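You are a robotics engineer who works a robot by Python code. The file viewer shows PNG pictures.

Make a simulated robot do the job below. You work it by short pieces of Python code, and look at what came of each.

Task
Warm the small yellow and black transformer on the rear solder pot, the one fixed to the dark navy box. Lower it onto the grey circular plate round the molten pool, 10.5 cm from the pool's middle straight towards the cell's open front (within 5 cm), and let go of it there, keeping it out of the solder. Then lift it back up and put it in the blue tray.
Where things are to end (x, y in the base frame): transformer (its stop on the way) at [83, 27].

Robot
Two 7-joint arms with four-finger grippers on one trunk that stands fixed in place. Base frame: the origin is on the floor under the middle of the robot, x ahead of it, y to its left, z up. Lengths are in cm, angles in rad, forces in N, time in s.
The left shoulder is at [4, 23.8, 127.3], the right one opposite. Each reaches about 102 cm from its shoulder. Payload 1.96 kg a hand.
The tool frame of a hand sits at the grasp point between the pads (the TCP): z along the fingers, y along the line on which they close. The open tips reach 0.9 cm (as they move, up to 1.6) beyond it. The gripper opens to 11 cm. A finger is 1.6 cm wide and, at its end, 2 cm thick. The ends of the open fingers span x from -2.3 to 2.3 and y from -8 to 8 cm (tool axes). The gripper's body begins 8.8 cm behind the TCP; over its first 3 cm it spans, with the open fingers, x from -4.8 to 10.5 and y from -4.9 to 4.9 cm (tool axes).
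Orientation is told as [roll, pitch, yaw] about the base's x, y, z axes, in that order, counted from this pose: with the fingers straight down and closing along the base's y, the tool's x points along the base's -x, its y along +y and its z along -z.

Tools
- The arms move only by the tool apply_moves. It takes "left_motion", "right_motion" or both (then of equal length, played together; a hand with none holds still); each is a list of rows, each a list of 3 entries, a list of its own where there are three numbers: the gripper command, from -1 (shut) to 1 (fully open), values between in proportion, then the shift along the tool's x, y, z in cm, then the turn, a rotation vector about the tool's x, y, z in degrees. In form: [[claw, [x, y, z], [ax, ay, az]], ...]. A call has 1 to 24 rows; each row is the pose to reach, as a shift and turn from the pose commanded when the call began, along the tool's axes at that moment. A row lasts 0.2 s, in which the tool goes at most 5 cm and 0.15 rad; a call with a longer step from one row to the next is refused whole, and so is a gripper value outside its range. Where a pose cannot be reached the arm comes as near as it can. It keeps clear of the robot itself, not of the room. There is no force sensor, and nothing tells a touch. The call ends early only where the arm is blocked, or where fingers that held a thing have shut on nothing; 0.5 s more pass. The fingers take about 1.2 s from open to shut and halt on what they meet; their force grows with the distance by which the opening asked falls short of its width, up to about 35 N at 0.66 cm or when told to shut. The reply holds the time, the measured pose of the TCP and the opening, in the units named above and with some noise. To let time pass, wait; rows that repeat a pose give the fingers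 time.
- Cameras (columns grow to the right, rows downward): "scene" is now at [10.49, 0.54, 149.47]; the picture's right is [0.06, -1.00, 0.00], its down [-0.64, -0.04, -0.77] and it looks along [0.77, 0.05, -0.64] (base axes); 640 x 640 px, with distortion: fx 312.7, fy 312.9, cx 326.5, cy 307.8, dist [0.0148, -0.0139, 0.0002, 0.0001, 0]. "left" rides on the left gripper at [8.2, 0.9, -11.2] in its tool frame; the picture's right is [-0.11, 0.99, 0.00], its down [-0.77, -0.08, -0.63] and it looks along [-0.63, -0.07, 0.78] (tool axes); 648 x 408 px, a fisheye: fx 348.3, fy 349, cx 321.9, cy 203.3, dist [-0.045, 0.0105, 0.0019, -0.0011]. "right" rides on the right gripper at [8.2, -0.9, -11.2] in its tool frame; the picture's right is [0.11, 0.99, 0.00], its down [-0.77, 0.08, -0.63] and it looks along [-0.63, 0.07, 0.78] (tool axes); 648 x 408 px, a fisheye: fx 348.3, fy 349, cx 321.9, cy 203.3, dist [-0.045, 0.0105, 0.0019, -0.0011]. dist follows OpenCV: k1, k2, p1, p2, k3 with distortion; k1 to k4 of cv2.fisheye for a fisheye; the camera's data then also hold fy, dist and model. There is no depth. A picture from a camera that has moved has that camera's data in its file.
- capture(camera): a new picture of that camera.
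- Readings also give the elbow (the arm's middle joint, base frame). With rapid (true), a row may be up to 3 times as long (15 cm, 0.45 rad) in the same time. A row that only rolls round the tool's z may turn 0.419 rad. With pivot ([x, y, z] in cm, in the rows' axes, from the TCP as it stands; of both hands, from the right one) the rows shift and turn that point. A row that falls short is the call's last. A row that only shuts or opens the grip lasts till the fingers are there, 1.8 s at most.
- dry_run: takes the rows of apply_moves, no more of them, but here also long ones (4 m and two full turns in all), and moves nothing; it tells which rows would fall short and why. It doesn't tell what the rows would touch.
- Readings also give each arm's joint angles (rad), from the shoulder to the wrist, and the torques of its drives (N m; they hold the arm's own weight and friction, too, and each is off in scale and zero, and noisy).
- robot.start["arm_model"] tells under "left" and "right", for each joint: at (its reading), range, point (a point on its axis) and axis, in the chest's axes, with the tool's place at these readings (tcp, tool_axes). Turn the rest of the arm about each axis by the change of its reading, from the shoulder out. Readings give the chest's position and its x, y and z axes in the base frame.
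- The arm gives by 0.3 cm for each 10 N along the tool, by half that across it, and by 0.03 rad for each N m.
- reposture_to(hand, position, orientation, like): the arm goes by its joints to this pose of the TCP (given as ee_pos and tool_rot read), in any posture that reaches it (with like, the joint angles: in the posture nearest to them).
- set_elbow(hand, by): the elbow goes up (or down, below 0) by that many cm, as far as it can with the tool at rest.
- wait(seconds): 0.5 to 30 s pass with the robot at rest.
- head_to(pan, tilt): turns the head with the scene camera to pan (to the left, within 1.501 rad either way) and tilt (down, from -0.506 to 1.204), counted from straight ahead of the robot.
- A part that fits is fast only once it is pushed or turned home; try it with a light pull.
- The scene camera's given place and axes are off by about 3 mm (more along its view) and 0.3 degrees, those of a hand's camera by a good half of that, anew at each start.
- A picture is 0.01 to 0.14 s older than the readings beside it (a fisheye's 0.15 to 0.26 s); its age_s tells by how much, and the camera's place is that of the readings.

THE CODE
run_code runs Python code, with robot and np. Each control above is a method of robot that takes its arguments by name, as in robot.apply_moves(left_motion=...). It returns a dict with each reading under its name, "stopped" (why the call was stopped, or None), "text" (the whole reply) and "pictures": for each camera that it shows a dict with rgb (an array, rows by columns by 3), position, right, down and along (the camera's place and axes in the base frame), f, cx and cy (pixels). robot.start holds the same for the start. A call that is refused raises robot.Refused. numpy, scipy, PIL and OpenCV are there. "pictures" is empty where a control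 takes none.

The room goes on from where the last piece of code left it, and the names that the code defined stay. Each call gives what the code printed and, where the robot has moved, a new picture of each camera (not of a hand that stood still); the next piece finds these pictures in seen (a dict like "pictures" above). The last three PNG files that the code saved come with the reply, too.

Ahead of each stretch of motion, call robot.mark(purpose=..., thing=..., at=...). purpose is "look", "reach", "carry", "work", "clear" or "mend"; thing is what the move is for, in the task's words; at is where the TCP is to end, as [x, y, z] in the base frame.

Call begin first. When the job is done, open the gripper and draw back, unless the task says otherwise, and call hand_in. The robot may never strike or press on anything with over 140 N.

Request:
begin()

```text
The code runs in /workdir/runs/start0.
clock: 0.0
left_ee_pos: [33.25, 15.15, 137.23]
left_tool_rot: [-0.002, 0.0, 0.081]
left_gripper_width: 11.0
left_joint angles: [2.178, 0.644, -1.269, 2.128, -1.613, 2.288, -2.229]
left_joint torques: [19.78, -4.11, 8.58, -7.28, 0.0, -0.02, 0.02]
left_elbow: [34.19, 47.92, 149.21]
right_ee_pos: [42.95, -12.38, 130.37]
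right_tool_rot: [0.002, -0.001, 0.079]
right_gripper_width: 10.98
right_joint angles: [2.114, 0.595, -1.513, 2.023, -1.712, 2.08, -2.452]
right_joint torques: [24.58, -1.71, 8.61, -3.36, 0.25, 0.03, 0.13]
right_elbow: [36.72, -45.86, 147.18]
chest position: [0.21, 0.0, 127.31]
chest axes: [[1.0, 0.0, 0.0], [0.0, 1.0, 0.0], [0.0, 0.0, 1.0]]
head pan, tilt: [0.063, 0.696]
at 0 s; pictures: scene, right, left
```

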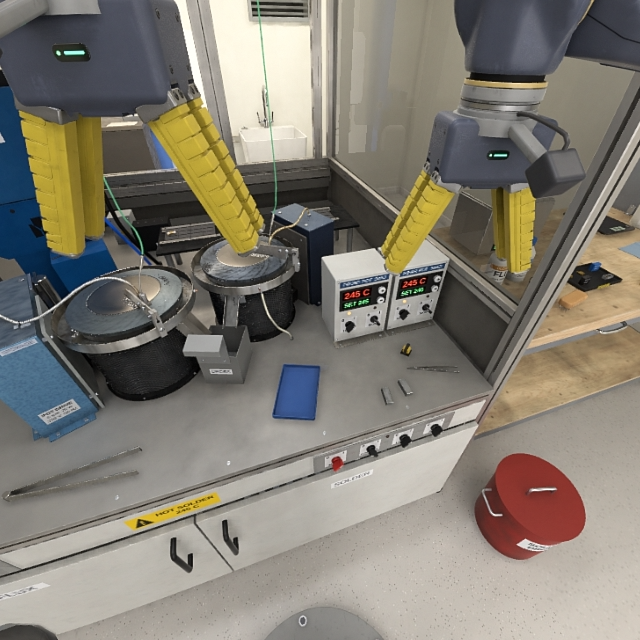

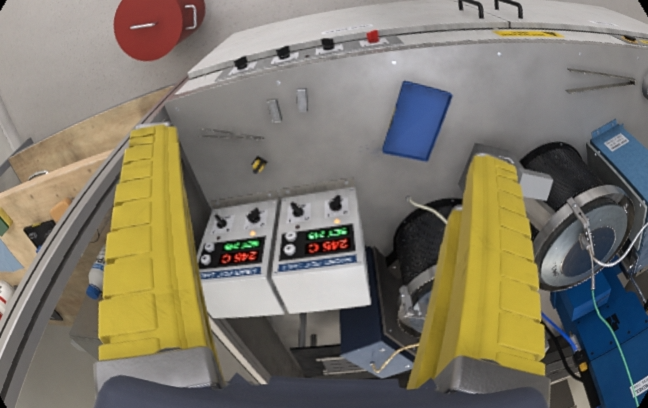

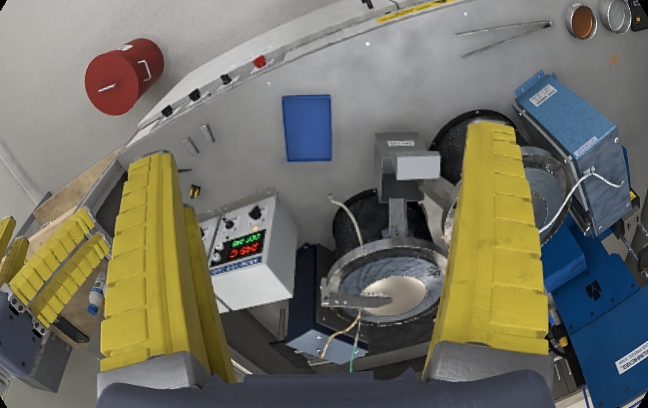

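```python
import numpy as np, cv2
from PIL import Image
st=robot.start
print(st.keys())
P0=st['pictures']
for k,v in P0.items():
    print(k,{a:(b if a!='rgb' else b.shape) for a,b in v.items()})
print(st['arm_model'])
def crop(p,box,s,name):
    im=Image.fromarray(p['rgb'].astype(np.uint8)).crop(box)
    im=im.resize((im.width*s,im.height*s),Image.BICUBIC); im.save(name)
crop(P0['scene'],(160,180,360,380),5,'a.png')
crop(P0['scene'],(360,320,480,420),8,'b.png')
crop(P0['left'],(270,180,470,380),5,'c.png')
```

```text
dict_keys(['stopped', 'text', 'clock', 'left_ee_pos', 'left_tool_rot', 'left_gripper_width', 'left_joint angles', 'left_joint torques', 'left_elbow', 'right_ee_pos', 'right_tool_rot', 'right_gripper_width', 'right_joint angles', 'right_joint torques', 'right_elbow', 'chest position', 'chest axes', 'head pan, tilt', 'pictures', 'arm_model'])
scene {'position': array([ 10.49,   0.54, 149.47]), 'right': array([ 0.0625, -0.998 ,  0.    ]), 'down': array([-0.6406, -0.0401, -0.7668]), 'along': array([ 0.7653,  0.0479, -0.6419]), 'f': 312.7, 'cx': 326.5, 'cy': 307.8, 'fy': 312.9, 'dist': array([ 0.0148, -0.0139,  0.0002,  0.0001,  0.    ]), 'model': 'radial', 'age_s': 0.038, 'rgb': (640, 640, 3)}
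right {'position': array([ 34.65, -13.94, 141.53]), 'right': array([-1.838e-01,  9.830e-01, -2.000e-04]), 'down': array([0.7641, 0.1431, 0.629 ]), 'along': array([ 0.6184,  0.1155, -0.7773]), 'f': 348.3, 'cx': 321.9, 'cy': 203.3, 'fy': 349.0, 'dist': array([-0.045 ,  0.0105,  0.0019, -0.0011]), 'model': 'fisheye', 'age_s': 0.185, 'rgb': (408, 648, 3)}
left {'position': array([ 25.18,  15.24, 148.46]), 'right': array([ 0.0265,  0.9997, -0.0022]), 'down': array([ 0.7763, -0.0192,  0.6301]), 'along': array([ 0.6299, -0.0184, -0.7765]), 'f': 348.3, 'cx': 321.9, 'cy': 203.3, 'fy': 349.0, 'dist': array([-0.045 ,  0.0105,  0.0019, -0.0011]), 'model': 'fisheye', 'age_s': 0.187, 'rgb': (408, 648, 3)}
{'left': {'at': [2.178, 0.64438, -1.26885, 2.12668, -1.61338, 2.28882, -2.22931], 'range': [[-1.15192, 2.96706], [-0.40143, 2.56563], [-2.56563, 2.56563], [0.03491, 2.51327], [-2.86234, 2.86234], [-2.86234, 2.86234], [-3.00197, 3.00197]], 'point': [[4.0, 16.11, 0.0], [4.0, 23.83, 0.0], [12.72, 31.81, 6.06], [34.05, 47.89, 22.08], [35.42, 37.64, 27.05], [33.31, 15.09, 32.76], [33.31, 15.08, 27.26]], 'axis': [[0.0, -1.0, 0.0], [-0.5706, 0.0, 0.8212], [-0.6565, -0.6008, -0.4562], [0.6915, -0.2377, -0.6821], [0.0905, 0.9654, -0.2446], [0.6398, 0.5846, 0.4989], [0.0006, 0.0015, 1.0]], 'slides': [False, False, False, False, False, False, False], 'tcp': [33.3, 15.05, 9.97], 'tool_axes': [[-0.9967, -0.0813, 0.0007], [-0.0813, 0.9967, -0.0015], [-0.0006, -0.0015, -1.0]]}, 'right': {'at': [2.1129, 0.59446, -1.51407, 2.02214, -1.71147, 2.08043, -2.45131], 'range': [[-1.15192, 2.96706], [-0.40143, 2.56563], [-2.56563, 2.56563], [0.03491, 2.51327], [-2.86234, 2.86234], [-2.86234, 2.86234], [-3.00197, 3.00197]], 'point': [[4.0, -16.11, 0.0], [4.0, -23.83, 0.0], [13.42, -31.27, 5.67], [36.89, -45.88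, 20.03], [40.7, -35.49, 23.07], [42.93, -12.4, 25.8], [42.92, -12.39, 20.3]], 'axis': [[0.0, -1.0, 0.0], [0.5159, 0.0, -0.8567], [0.7097, -0.5601, 0.4274], [-0.5423, -0.047, 0.8389], [0.0953, 0.9886, 0.1169], [-0.6023, 0.623, -0.4991], [-0.0004, 0.0014, -1.0]], 'slides': [False, False, False, False, False, False, False], 'tcp': [42.92, -12.37, 3.02], 'tool_axes': [[-0.9969, -0.0785, 0.0002], [-0.0785, 0.9969, 0.0014], [-0.0004, 0.0014, -1.0]]}}
at 0 s; pictures: a.png, b.png, c.png
```

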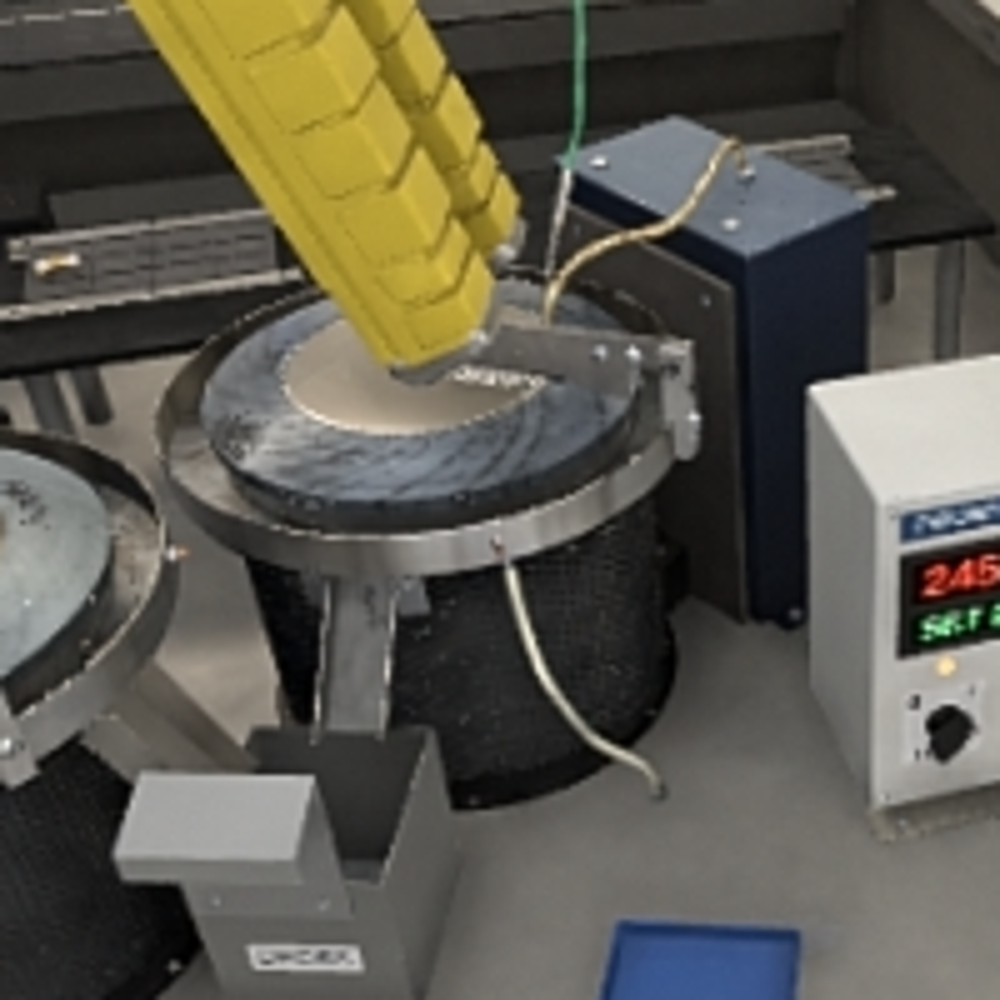

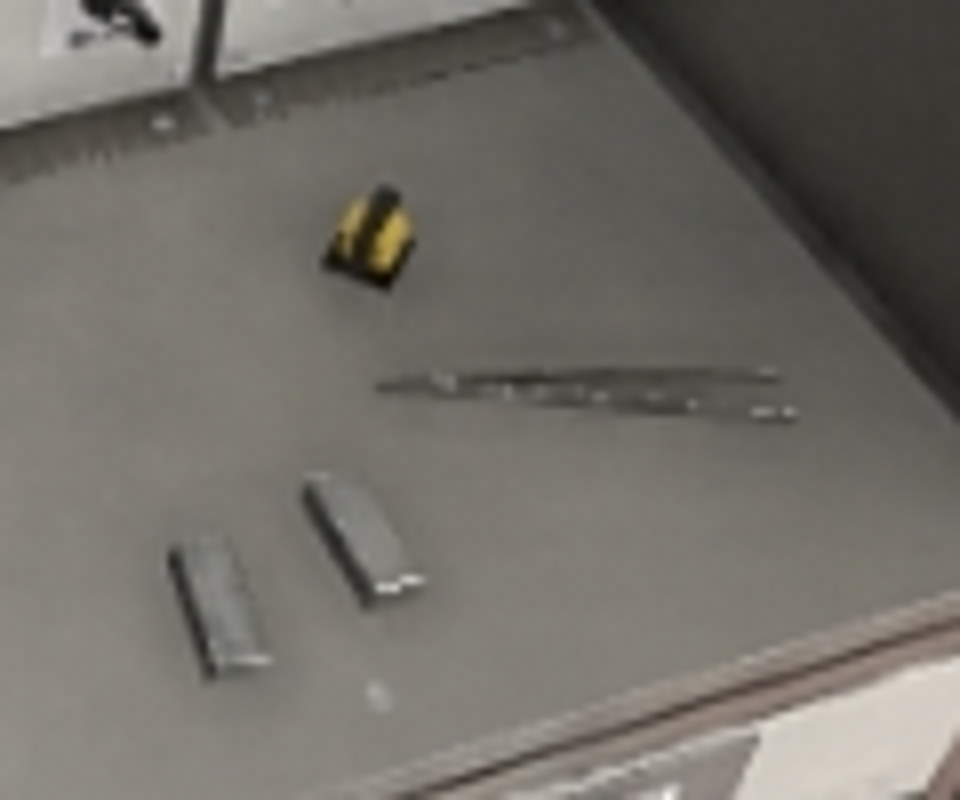

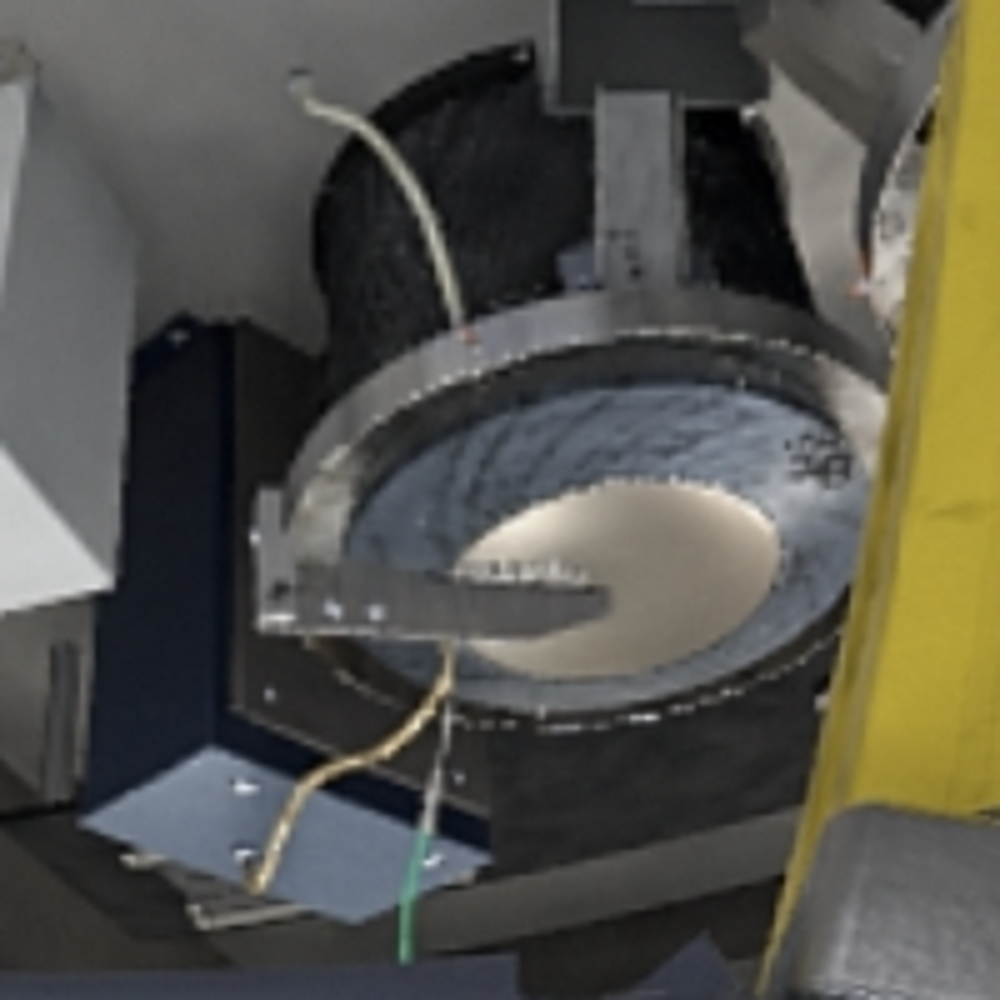

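```python
def KD(p):
    return np.array([[p['f'],0,p['cx']],[0,p['fy'],p['cy']],[0,0,1.]]),np.array(p['dist'],float)
def Rc(p): return np.stack([p['right'],p['down'],p['along']],1)
def ray(p,uv):
    K,D=KD(p); a=np.array(uv,float).reshape(-1,1,2)
    n=(cv2.fisheye.undistortPoints(a,K,D) if p['model']=='fisheye' else cv2.undistortPoints(a,K,D)).reshape(-1,2)
    d=np.c_[n,np.ones(len(n))]@Rc(p).T
    d/=np.linalg.norm(d,axis=1)[:,None]
    return d if np.ndim(uv)>1 else d[0]
def proj(p,X):
    K,D=KD(p); c=(np.array(X,float).reshape(-1,3)-p['position'])@Rc(p)
    if p['model']=='fisheye': u,_=cv2.fisheye.projectPoints(c.reshape(-1,1,3),np.zeros(3),np.zeros(3),K,D)
    else: u,_=cv2.projectPoints(c.reshape(-1,1,3),np.zeros(3),np.zeros(3),K,D)
    u=u.reshape(-1,2)
    return u if np.ndim(X)>1 else u[0]
def onz(p,uv,z):
    d=ray(p,uv); o=np.array(p['position'])
    return o+d*((z-o[2])/d[...,2])[...,None]
def tri(*obs):
    A=np.zeros((3,3));b=np.zeros(3)
    for p,uv in obs:
        d=ray(p,uv);M=np.eye(3)-np.outer(d,d);A+=M;b+=M@p['position']
    X=np.linalg.solve(A,b)
    return X.round(2),[ (proj(p,X)-np.array(uv)).round(1) for p,uv in obs]
np.set_printoptions(suppress=True,precision=3)
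S,L,R=P0['scene'],P0['left'],P0['right']
crop(R,(190,70,330,190),7,'a.png')
crop(R,(360,60,480,180),8,'b.png')
crop(L,(160,80,350,220),5,'c.png')
print('tr',tri((S,(406,350)),(R,(259,164)),(L,(195,191))))
print('tray',tri((S,(283,364)),(R,(428,161)),(L,(332,160))))
print('tray',tri((S,(320,366)),(R,(382,152)),(L,(287,161))))
print('tray',tri((S,(315,420)),(R,(404,81)),(L,(282,96))))
print('tray',tri((S,(273,417)),(R,(452,94)),(L,(331,95))))
```

```text
tr (array([ 76.81, -19.84,  78.38]), [array([ 0.9, -0. ]), array([0.7, 0.8]), array([ 0.3, -0.6])])
tray (array([68.91, 16.51, 78.36]), [array([1.3, 0.4]), array([0.9, 0.6]), array([ 0.8, -0.1])])
tray (array([69.07,  5.74, 78.08]), [array([1.3, 0.4]), array([0.9, 0.6]), array([ 0.7, -0. ])])
tray (array([52.65,  5.83, 77.23]), [array([ 1. , -0.2]), array([ 0.5, -0. ]), array([ 0.8, -0.2])])
tray (array([52.68, 16.48, 77.44]), [array([ 1. , -0.2]), array([0.4, 0.2]), array([ 0.8, -0.4])])
at 0 s; pictures: a.png, b.png, c.png
```

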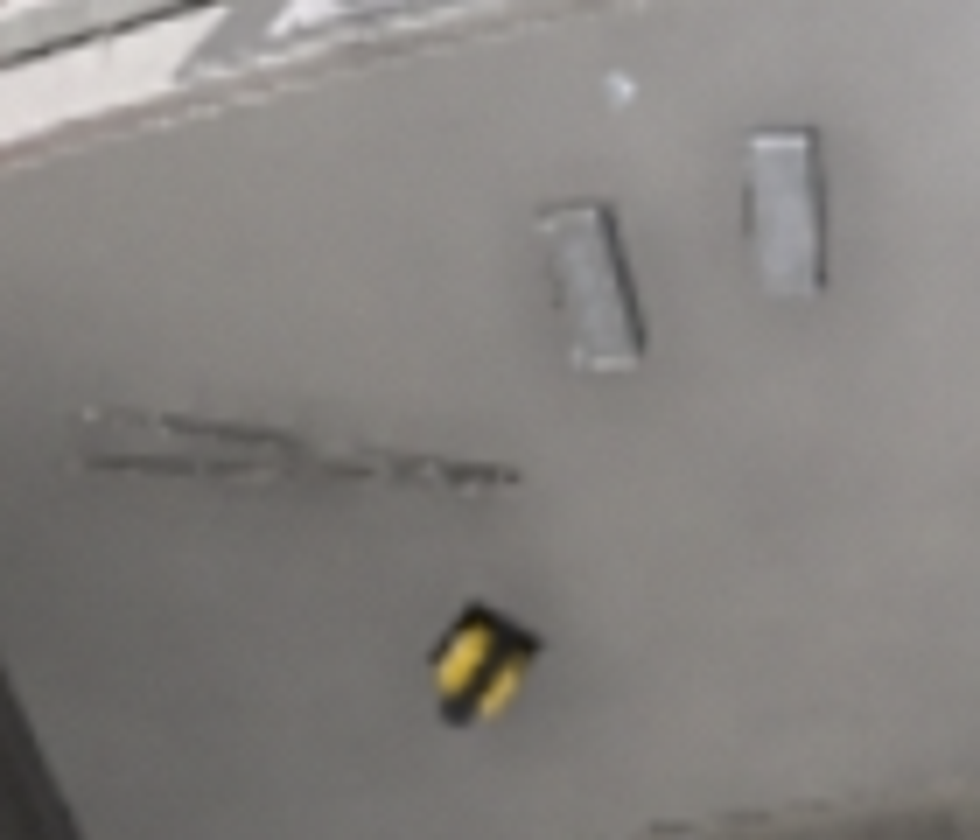

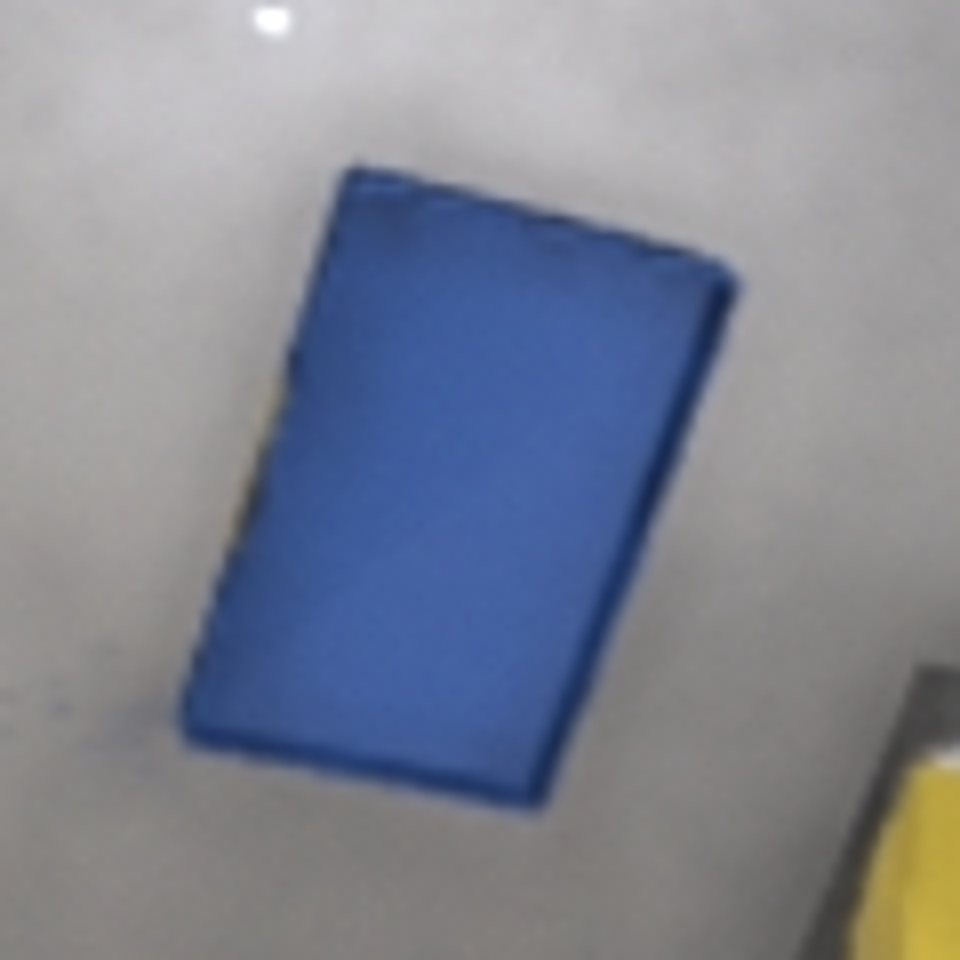

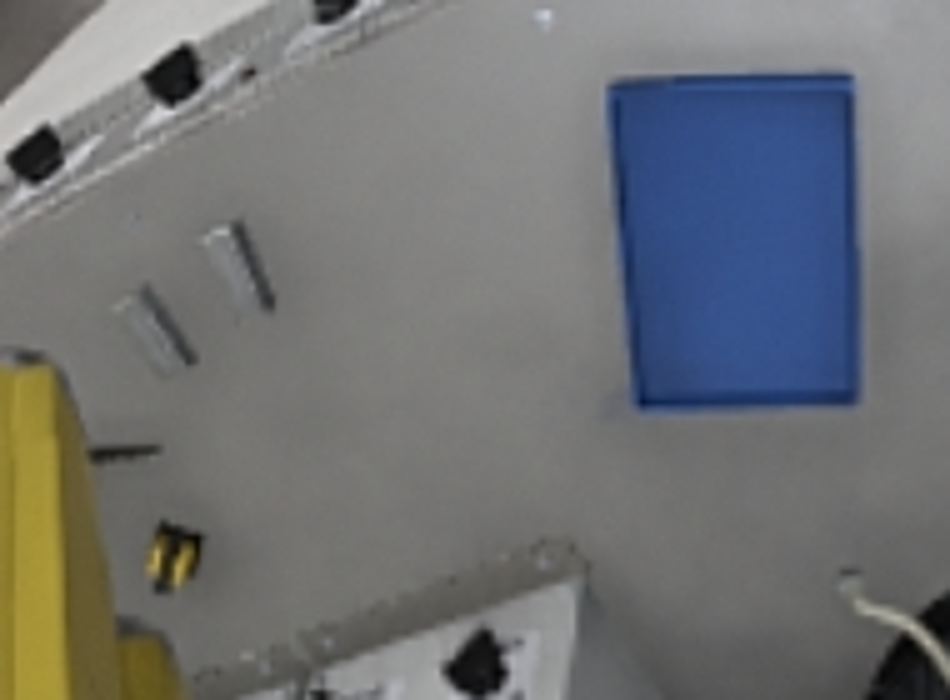

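```python
def c2(box,s,x,y): return (box[0]+x/s-0.5,box[1]+y/s-0.5)
Sa=lambda x,y:c2((160,180),5,x,y); Lc=lambda x,y:c2((270,180),5,x,y)
Sb=lambda x,y:c2((360,320),8,x,y); Ra=lambda x,y:c2((190,70),7,x,y); Rb=lambda x,y:c2((360,60),8,x,y); Ld=lambda x,y:c2((160,80),5,x,y)
print('blob',tri((S,Sb(377,693)),(R,Ra(620,88))))
print('blob2',tri((S,(324,432)),(R,Rb(271,20)),(L,Ld(544,16))))
print('tr',tri((S,Sb(372,240)),(R,Ra(483,668)),(L,Ld(174,558))))
print('navy corner',tri((S,Sa(748,258)),(L,Lc(213,746))))
print('navy corner2',tri((S,Sa(868,205)),(L,Lc(80,822))))
print('navy corner3',tri((S,Sa(676,115)),(L,Lc(357,922))))
print('red screw',tri((S,Sa(497,543)),(L,Lc(468,335))))
print('cable end',tri((S,Sa(659,792)),(L,Lc(300,78))))
print('scraper screw',tri((S,Sa(600,351)),(L,Lc(376,611))))
print('scraper screw',tri((S,Sa(634,353)),(L,Lc(334,608))))
print('green start',tri((S,Sa(568,168)),(L,Lc(427,832))))
print('ctl top left front',tri((S,Sa(878,503)),(L,Lc(113,588))))
crop(S,(300,230,500,430),5,'a.png')
crop(R,(180,170,460,400),4,'b.png')
crop(S,(200,0,400,240),4,'c.png')
```

```text
blob (array([ 58.3 , -17.97,  76.44]), [array([1.3, 0.9]), array([1.5, 1.3])])
blob2 (array([49.52,  3.07, 76.95]), [array([2.2, 0.8]), array([1.7, 0.8]), array([0.9, 0.2])])
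tr (array([ 76.72, -19.86,  78.71]), [array([ 1.1, -0. ]), array([0.9, 0.3]), array([ 0.5, -0.2])])
navy corner (array([ 95.53,  11.02, 107.43]), [array([-0.,  0.]), array([-0.,  0.])])
navy corner2 (array([101.99,   4.19, 108.11]), [array([ 0.1, -0.2]), array([ 0.1, -0.3])])
navy corner3 (array([114.28,  17.93, 108.4 ]), [array([-0.1,  0.4]), array([-0.2,  0.5])])
red screw (array([ 73.78,  21.81, 102.02]), [array([-0.,  0.]), array([-0. ,  0.1])])
cable end (array([77.77, 15.6 , 80.41]), [array([ 0.1, -0.1]), array([ 0.1, -0.1])])
scraper screw (array([ 86.43,  18.36, 106.1 ]), [array([0., 0.]), array([0., 0.])])
scraper screw (array([ 86.6 ,  16.54, 105.86]), [array([-0.1,  0.3]), array([-0.2,  0.3])])
green start (array([ 91.9 ,  20.34, 114.19]), [array([-0.1,  0.2]), array([-0.1,  0.3])])
ctl top left front (array([115.5 ,   3.28,  80.12]), [array([ 1. , -7.8]), array([ 0.8, -9.5])])
at 0 s; pictures: a.png, b.png, c.png
```

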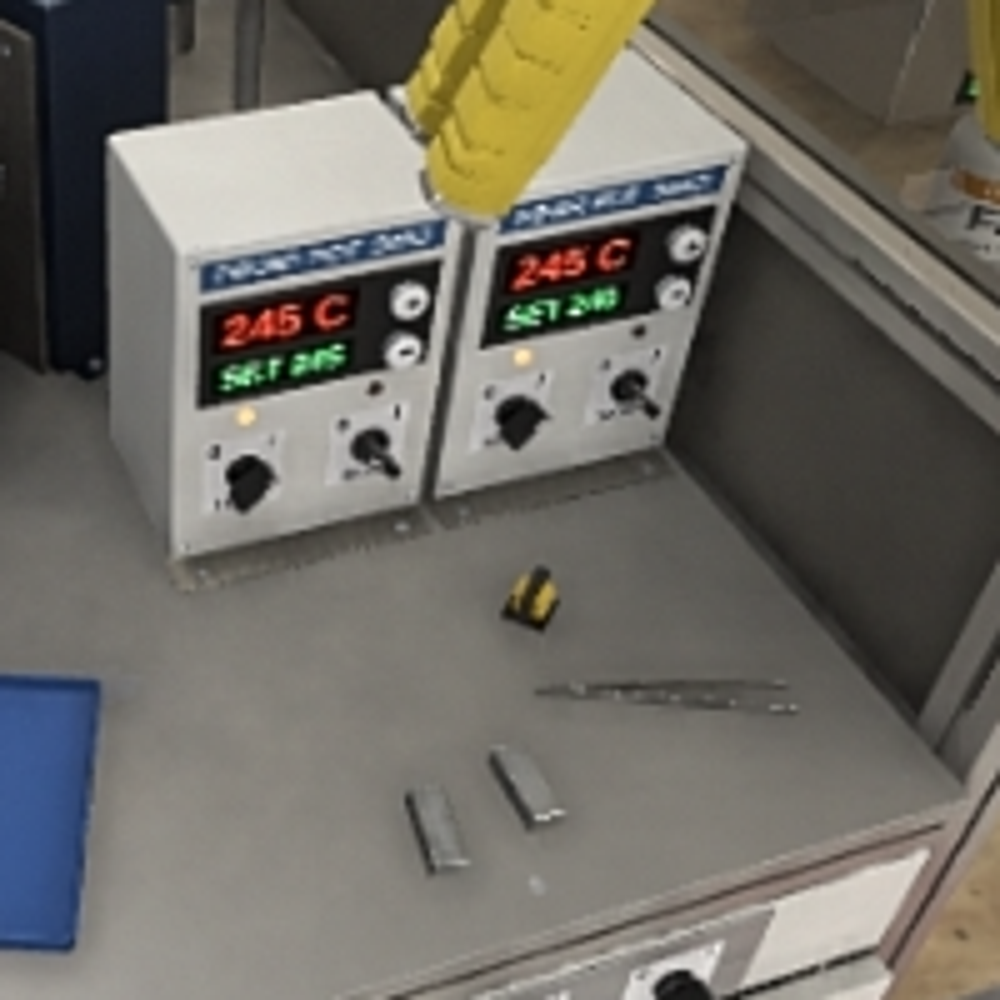

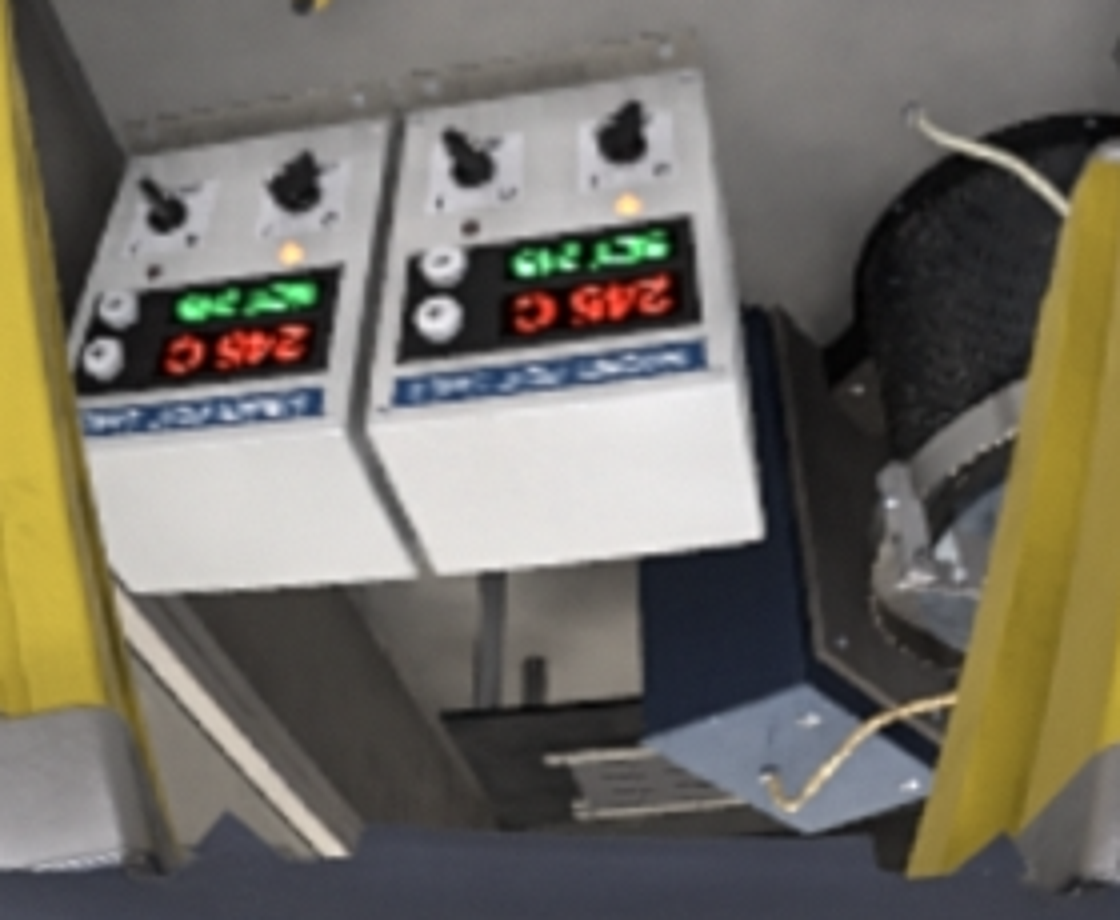

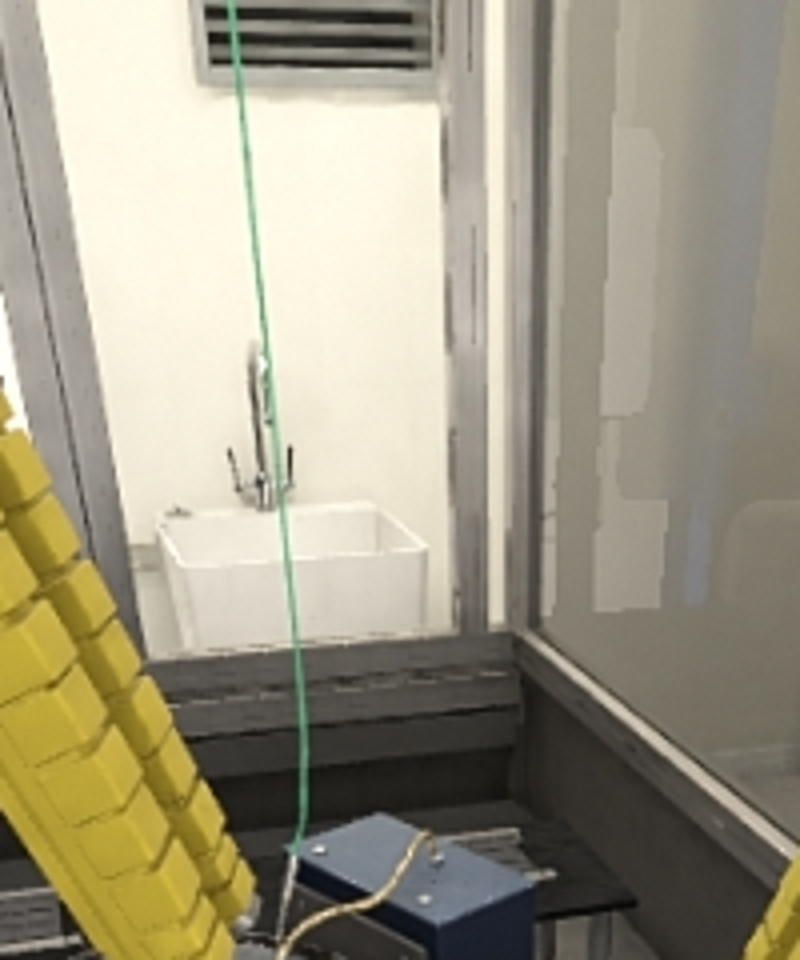

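```python
def avg(cam,n=6):
    ps=[robot.capture(camera=cam)['pictures'][cam] for _ in range(n)]
    p=dict(ps[-1]); p['rgb']=np.mean([q['rgb'].astype(float) for q in ps],0).round().astype(np.uint8)
    for k in ['position','right','down','along']:
        p[k]=np.mean([q[k] for q in ps],0)
    print(cam,np.std([q['position'] for q in ps],0),np.std([q['along'] for q in ps],0))
    return p
S,L,R=avg('scene'),avg('left'),avg('right')
Se=lambda x,y:c2((300,230),5,x,y); Re=lambda x,y:c2((180,170),4,x,y)
for n,a,b in [('lamp1',(246,414),(628,205)),('lamp2',(521,356),(290,253)),('dl1',(376,388),(471,228)),('dl2',(639,331),(154,271)),('topLF',(178,253),(745,371)),('topLB',(110,134),(763,538)),('botLF',(173,563),(698,70)),('tog1',(393,470),(449,138)),('tog2',(653,411),(145,184)),('scr',(402,526),(432,86)),('scr2',(463,512),(360,99))]:
    print(n,tri((S,Se(*a)),(R,Re(*b))))
print('edge',onz(S,[(0,546),(230,474),(490,391),(433,321)],76.8))
crop(S,(180,220,310,320),8,'a.png')
crop(L,(315,230,455,335),8,'b.png')
crop(R,(239,144,279,184),20,'c.png')
```

```text
scene [0. 0. 0.] [0. 0. 0.]
left [0. 0. 0.] [0. 0. 0.]
right [0. 0. 0.] [0. 0. 0.]
lamp1 (array([81.61, -1.9 , 88.01]), [array([0.7, 1. ]), array([0.9, 1.6])])
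lamp2 (array([ 88.62, -19.14,  87.8 ]), [array([0.8, 0.8]), array([1. , 1.3])])
dl1 (array([84.44, -9.74, 88.21]), [array([0.6, 0.8]), array([0.7, 1.2])])
dl2 (array([ 91.01, -26.76,  88.37]), [array([0.7, 0.7]), array([0.9, 1.1])])
topLF (array([ 78.67,   2.32, 101.48]), [array([0.8, 1.5]), array([1. , 2.3])])
topLB (array([ 91.82,   7.03, 100.91]), [array([0.3, 1. ]), array([0.4, 1.4])])
botLF (array([80.6 ,  2.37, 76.21]), [array([0.3, 0.4]), array([0.4, 0.7])])
tog1 (array([ 83.43, -11.37,  82.39]), [array([0.7, 0.8]), array([0.9, 1.3])])
tog2 (array([ 89.34, -28.42,  83.21]), [array([0.8, 0.6]), array([0.9, 1. ])])
scr (array([ 84.54, -12.65,  76.46]), [array([0.7, 0.7]), array([0.8, 1.1])])
scr2 (array([ 86.44, -16.82,  76.2 ]), [array([0.6, 0.6]), array([0.7, 0.9])])
edge [[ 22.484  63.854  76.8  ]
 [ 38.732  23.678  76.8  ]
 [ 64.514 -40.965  76.8  ]
 [ 92.366 -31.056  76.8  ]]
at 0 s; pictures: a.png, b.png, c.png
```

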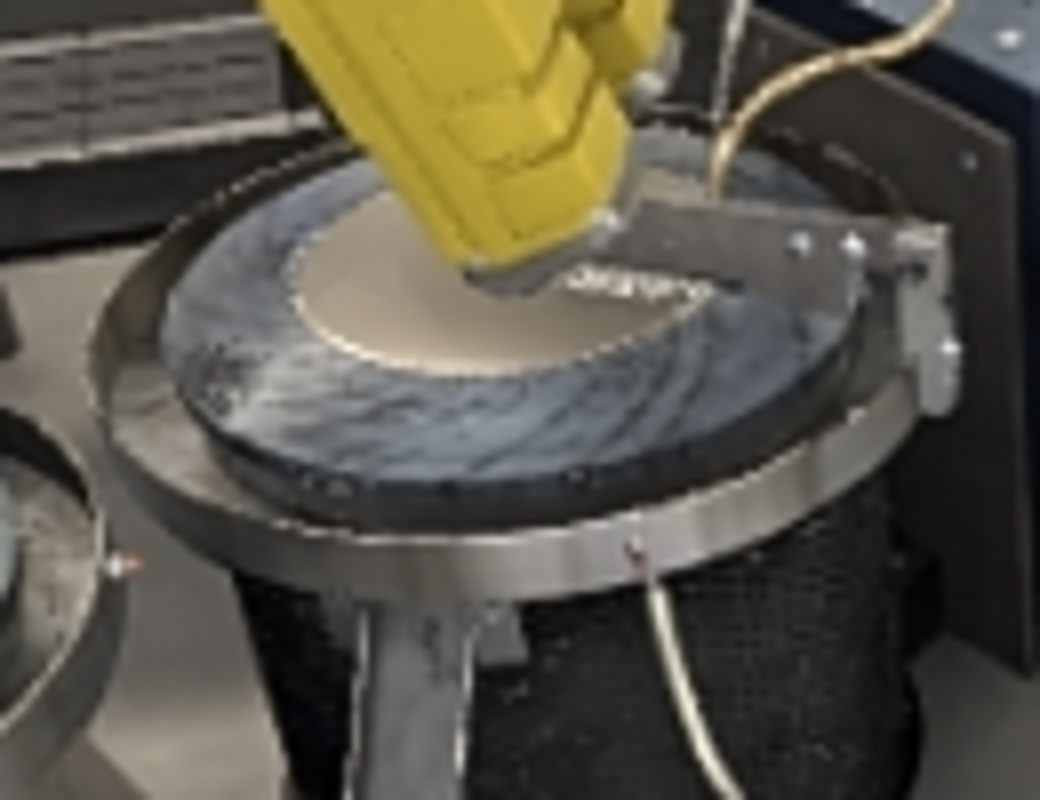

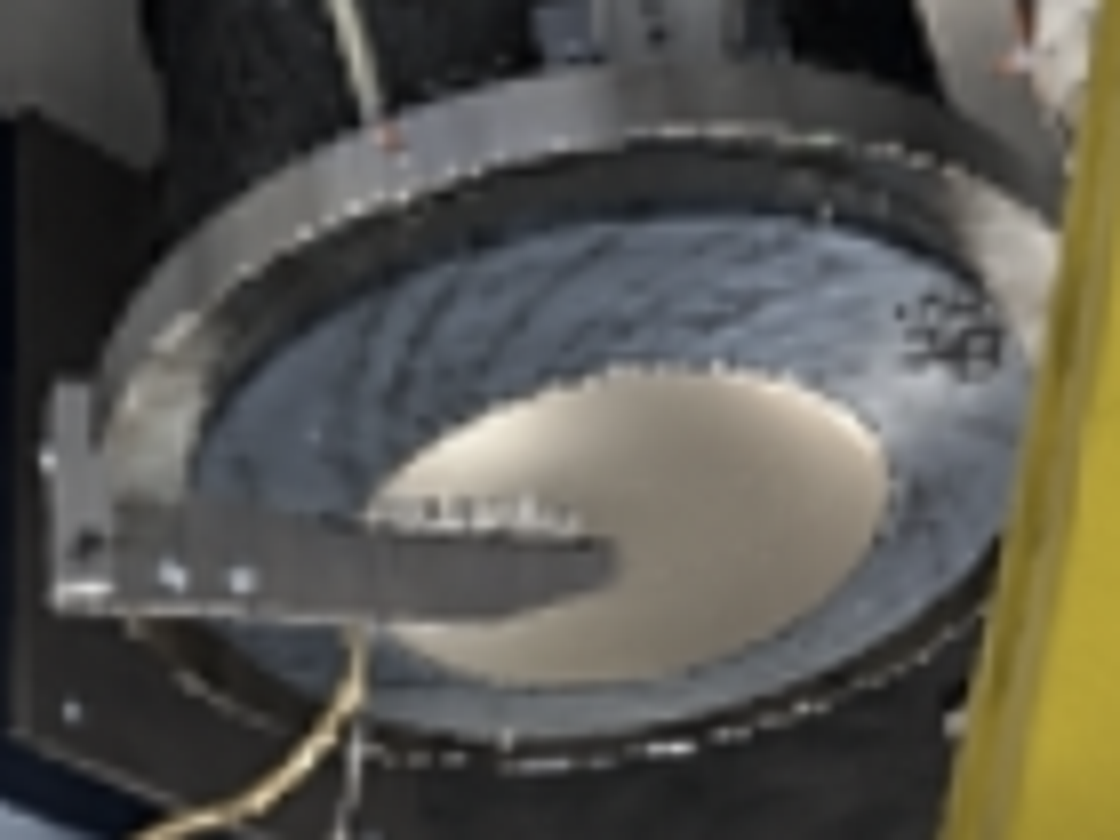

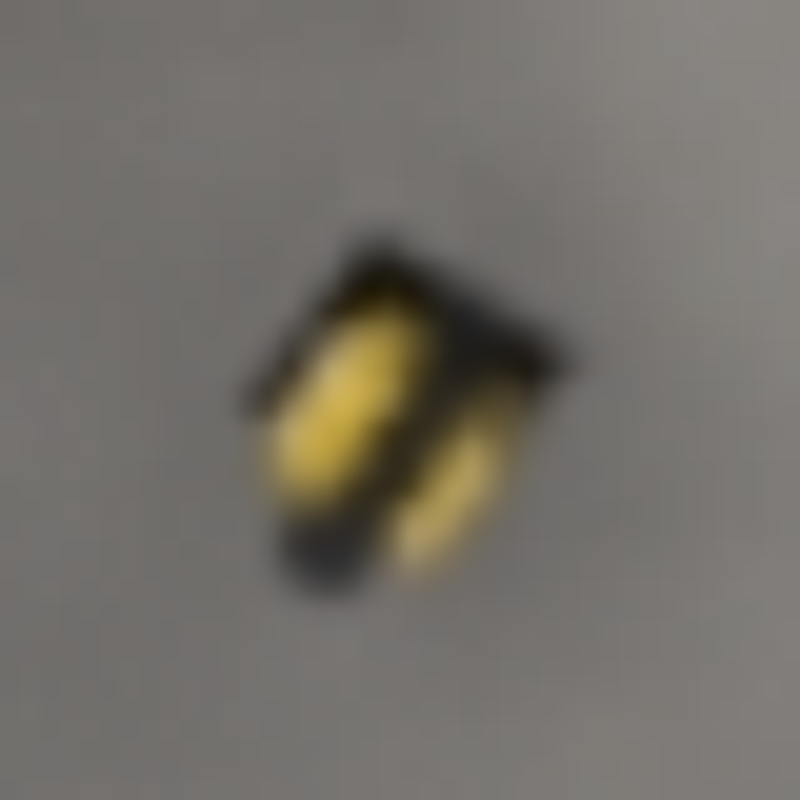

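```python
from scipy.optimize import least_squares
from scipy.spatial.transform import Rotation as Rot
Sf=lambda x,y:c2((180,220),8,x,y); Lf=lambda x,y:c2((315,230),8,x,y)
poolS=[Sf(*a) for a in [(375,198),(325,228),(293,275),(305,322),(360,358),(450,377),(540,370),(620,347),(690,310)]]
poolL=[Lf(*a) for a in [(375,492),(440,432),(530,390),(620,370),(720,368),(810,388),(875,435),(890,490),(860,560),(790,630),(700,670),(590,685),(490,678),(420,650)]]
plS=[Sf(*a) for a in [(340,165),(250,210),(180,275),(162,335),(185,395),(250,447),(340,476),(450,482),(570,467),(690,433),(790,377),(850,315)]]
plL=[Lf(*a) for a in [(200,470),(235,400),(320,325),(440,263),(570,222),(700,208),(820,222),(930,260),(1000,320),(985,555),(900,630),(780,695),(650,728),(520,735),(400,720),(290,680)]]
def circ(P):
    A=np.c_[2*P[:,:2],np.ones(len(P))];s=np.linalg.lstsq(A,(P[:,:2]**2).sum(1),rcond=None)[0]
    r=np.sqrt(s[2]+s[0]**2+s[1]**2); return np.r_[s[:2],r,np.std(np.linalg.norm(P[:,:2]-s[:2],axis=1))]
for z in [98,100,102,104]:
    print(z,'pool',circ(onz(S,poolS,z)),circ(onz(L,poolL,z)),'plate',circ(onz(S,plS,z)),circ(onz(L,plL,z)))
crop(L,(190,170,340,330),6,'a.png')
crop(R,(440,30,648,300),4,'b.png')
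crop(S,(0,250,260,540),4,'c.png')
```

```text
98 pool [98.33  33.06   8.649  0.061] [96.864 31.056  8.71   0.127] plate [96.539 32.386 13.734  0.121] [95.143 30.751 13.68   0.151]
100 pool [94.916 31.796  8.313  0.058] [94.023 30.429  8.364  0.122] plate [93.195 31.149 13.2    0.117] [92.37  30.136 13.138  0.145]
102 pool [91.503 30.533  7.977  0.056] [91.182 29.802  8.019  0.117] plate [89.851 29.911 12.667  0.112] [89.597 29.522 12.596  0.139]
104 pool [88.09  29.269  7.641  0.054] [88.34  29.175  7.674  0.112] plate [86.508 28.674 12.133  0.107] [86.824 28.907 12.053  0.133]
at 0 s; pictures: a.png, b.png, c.png
```

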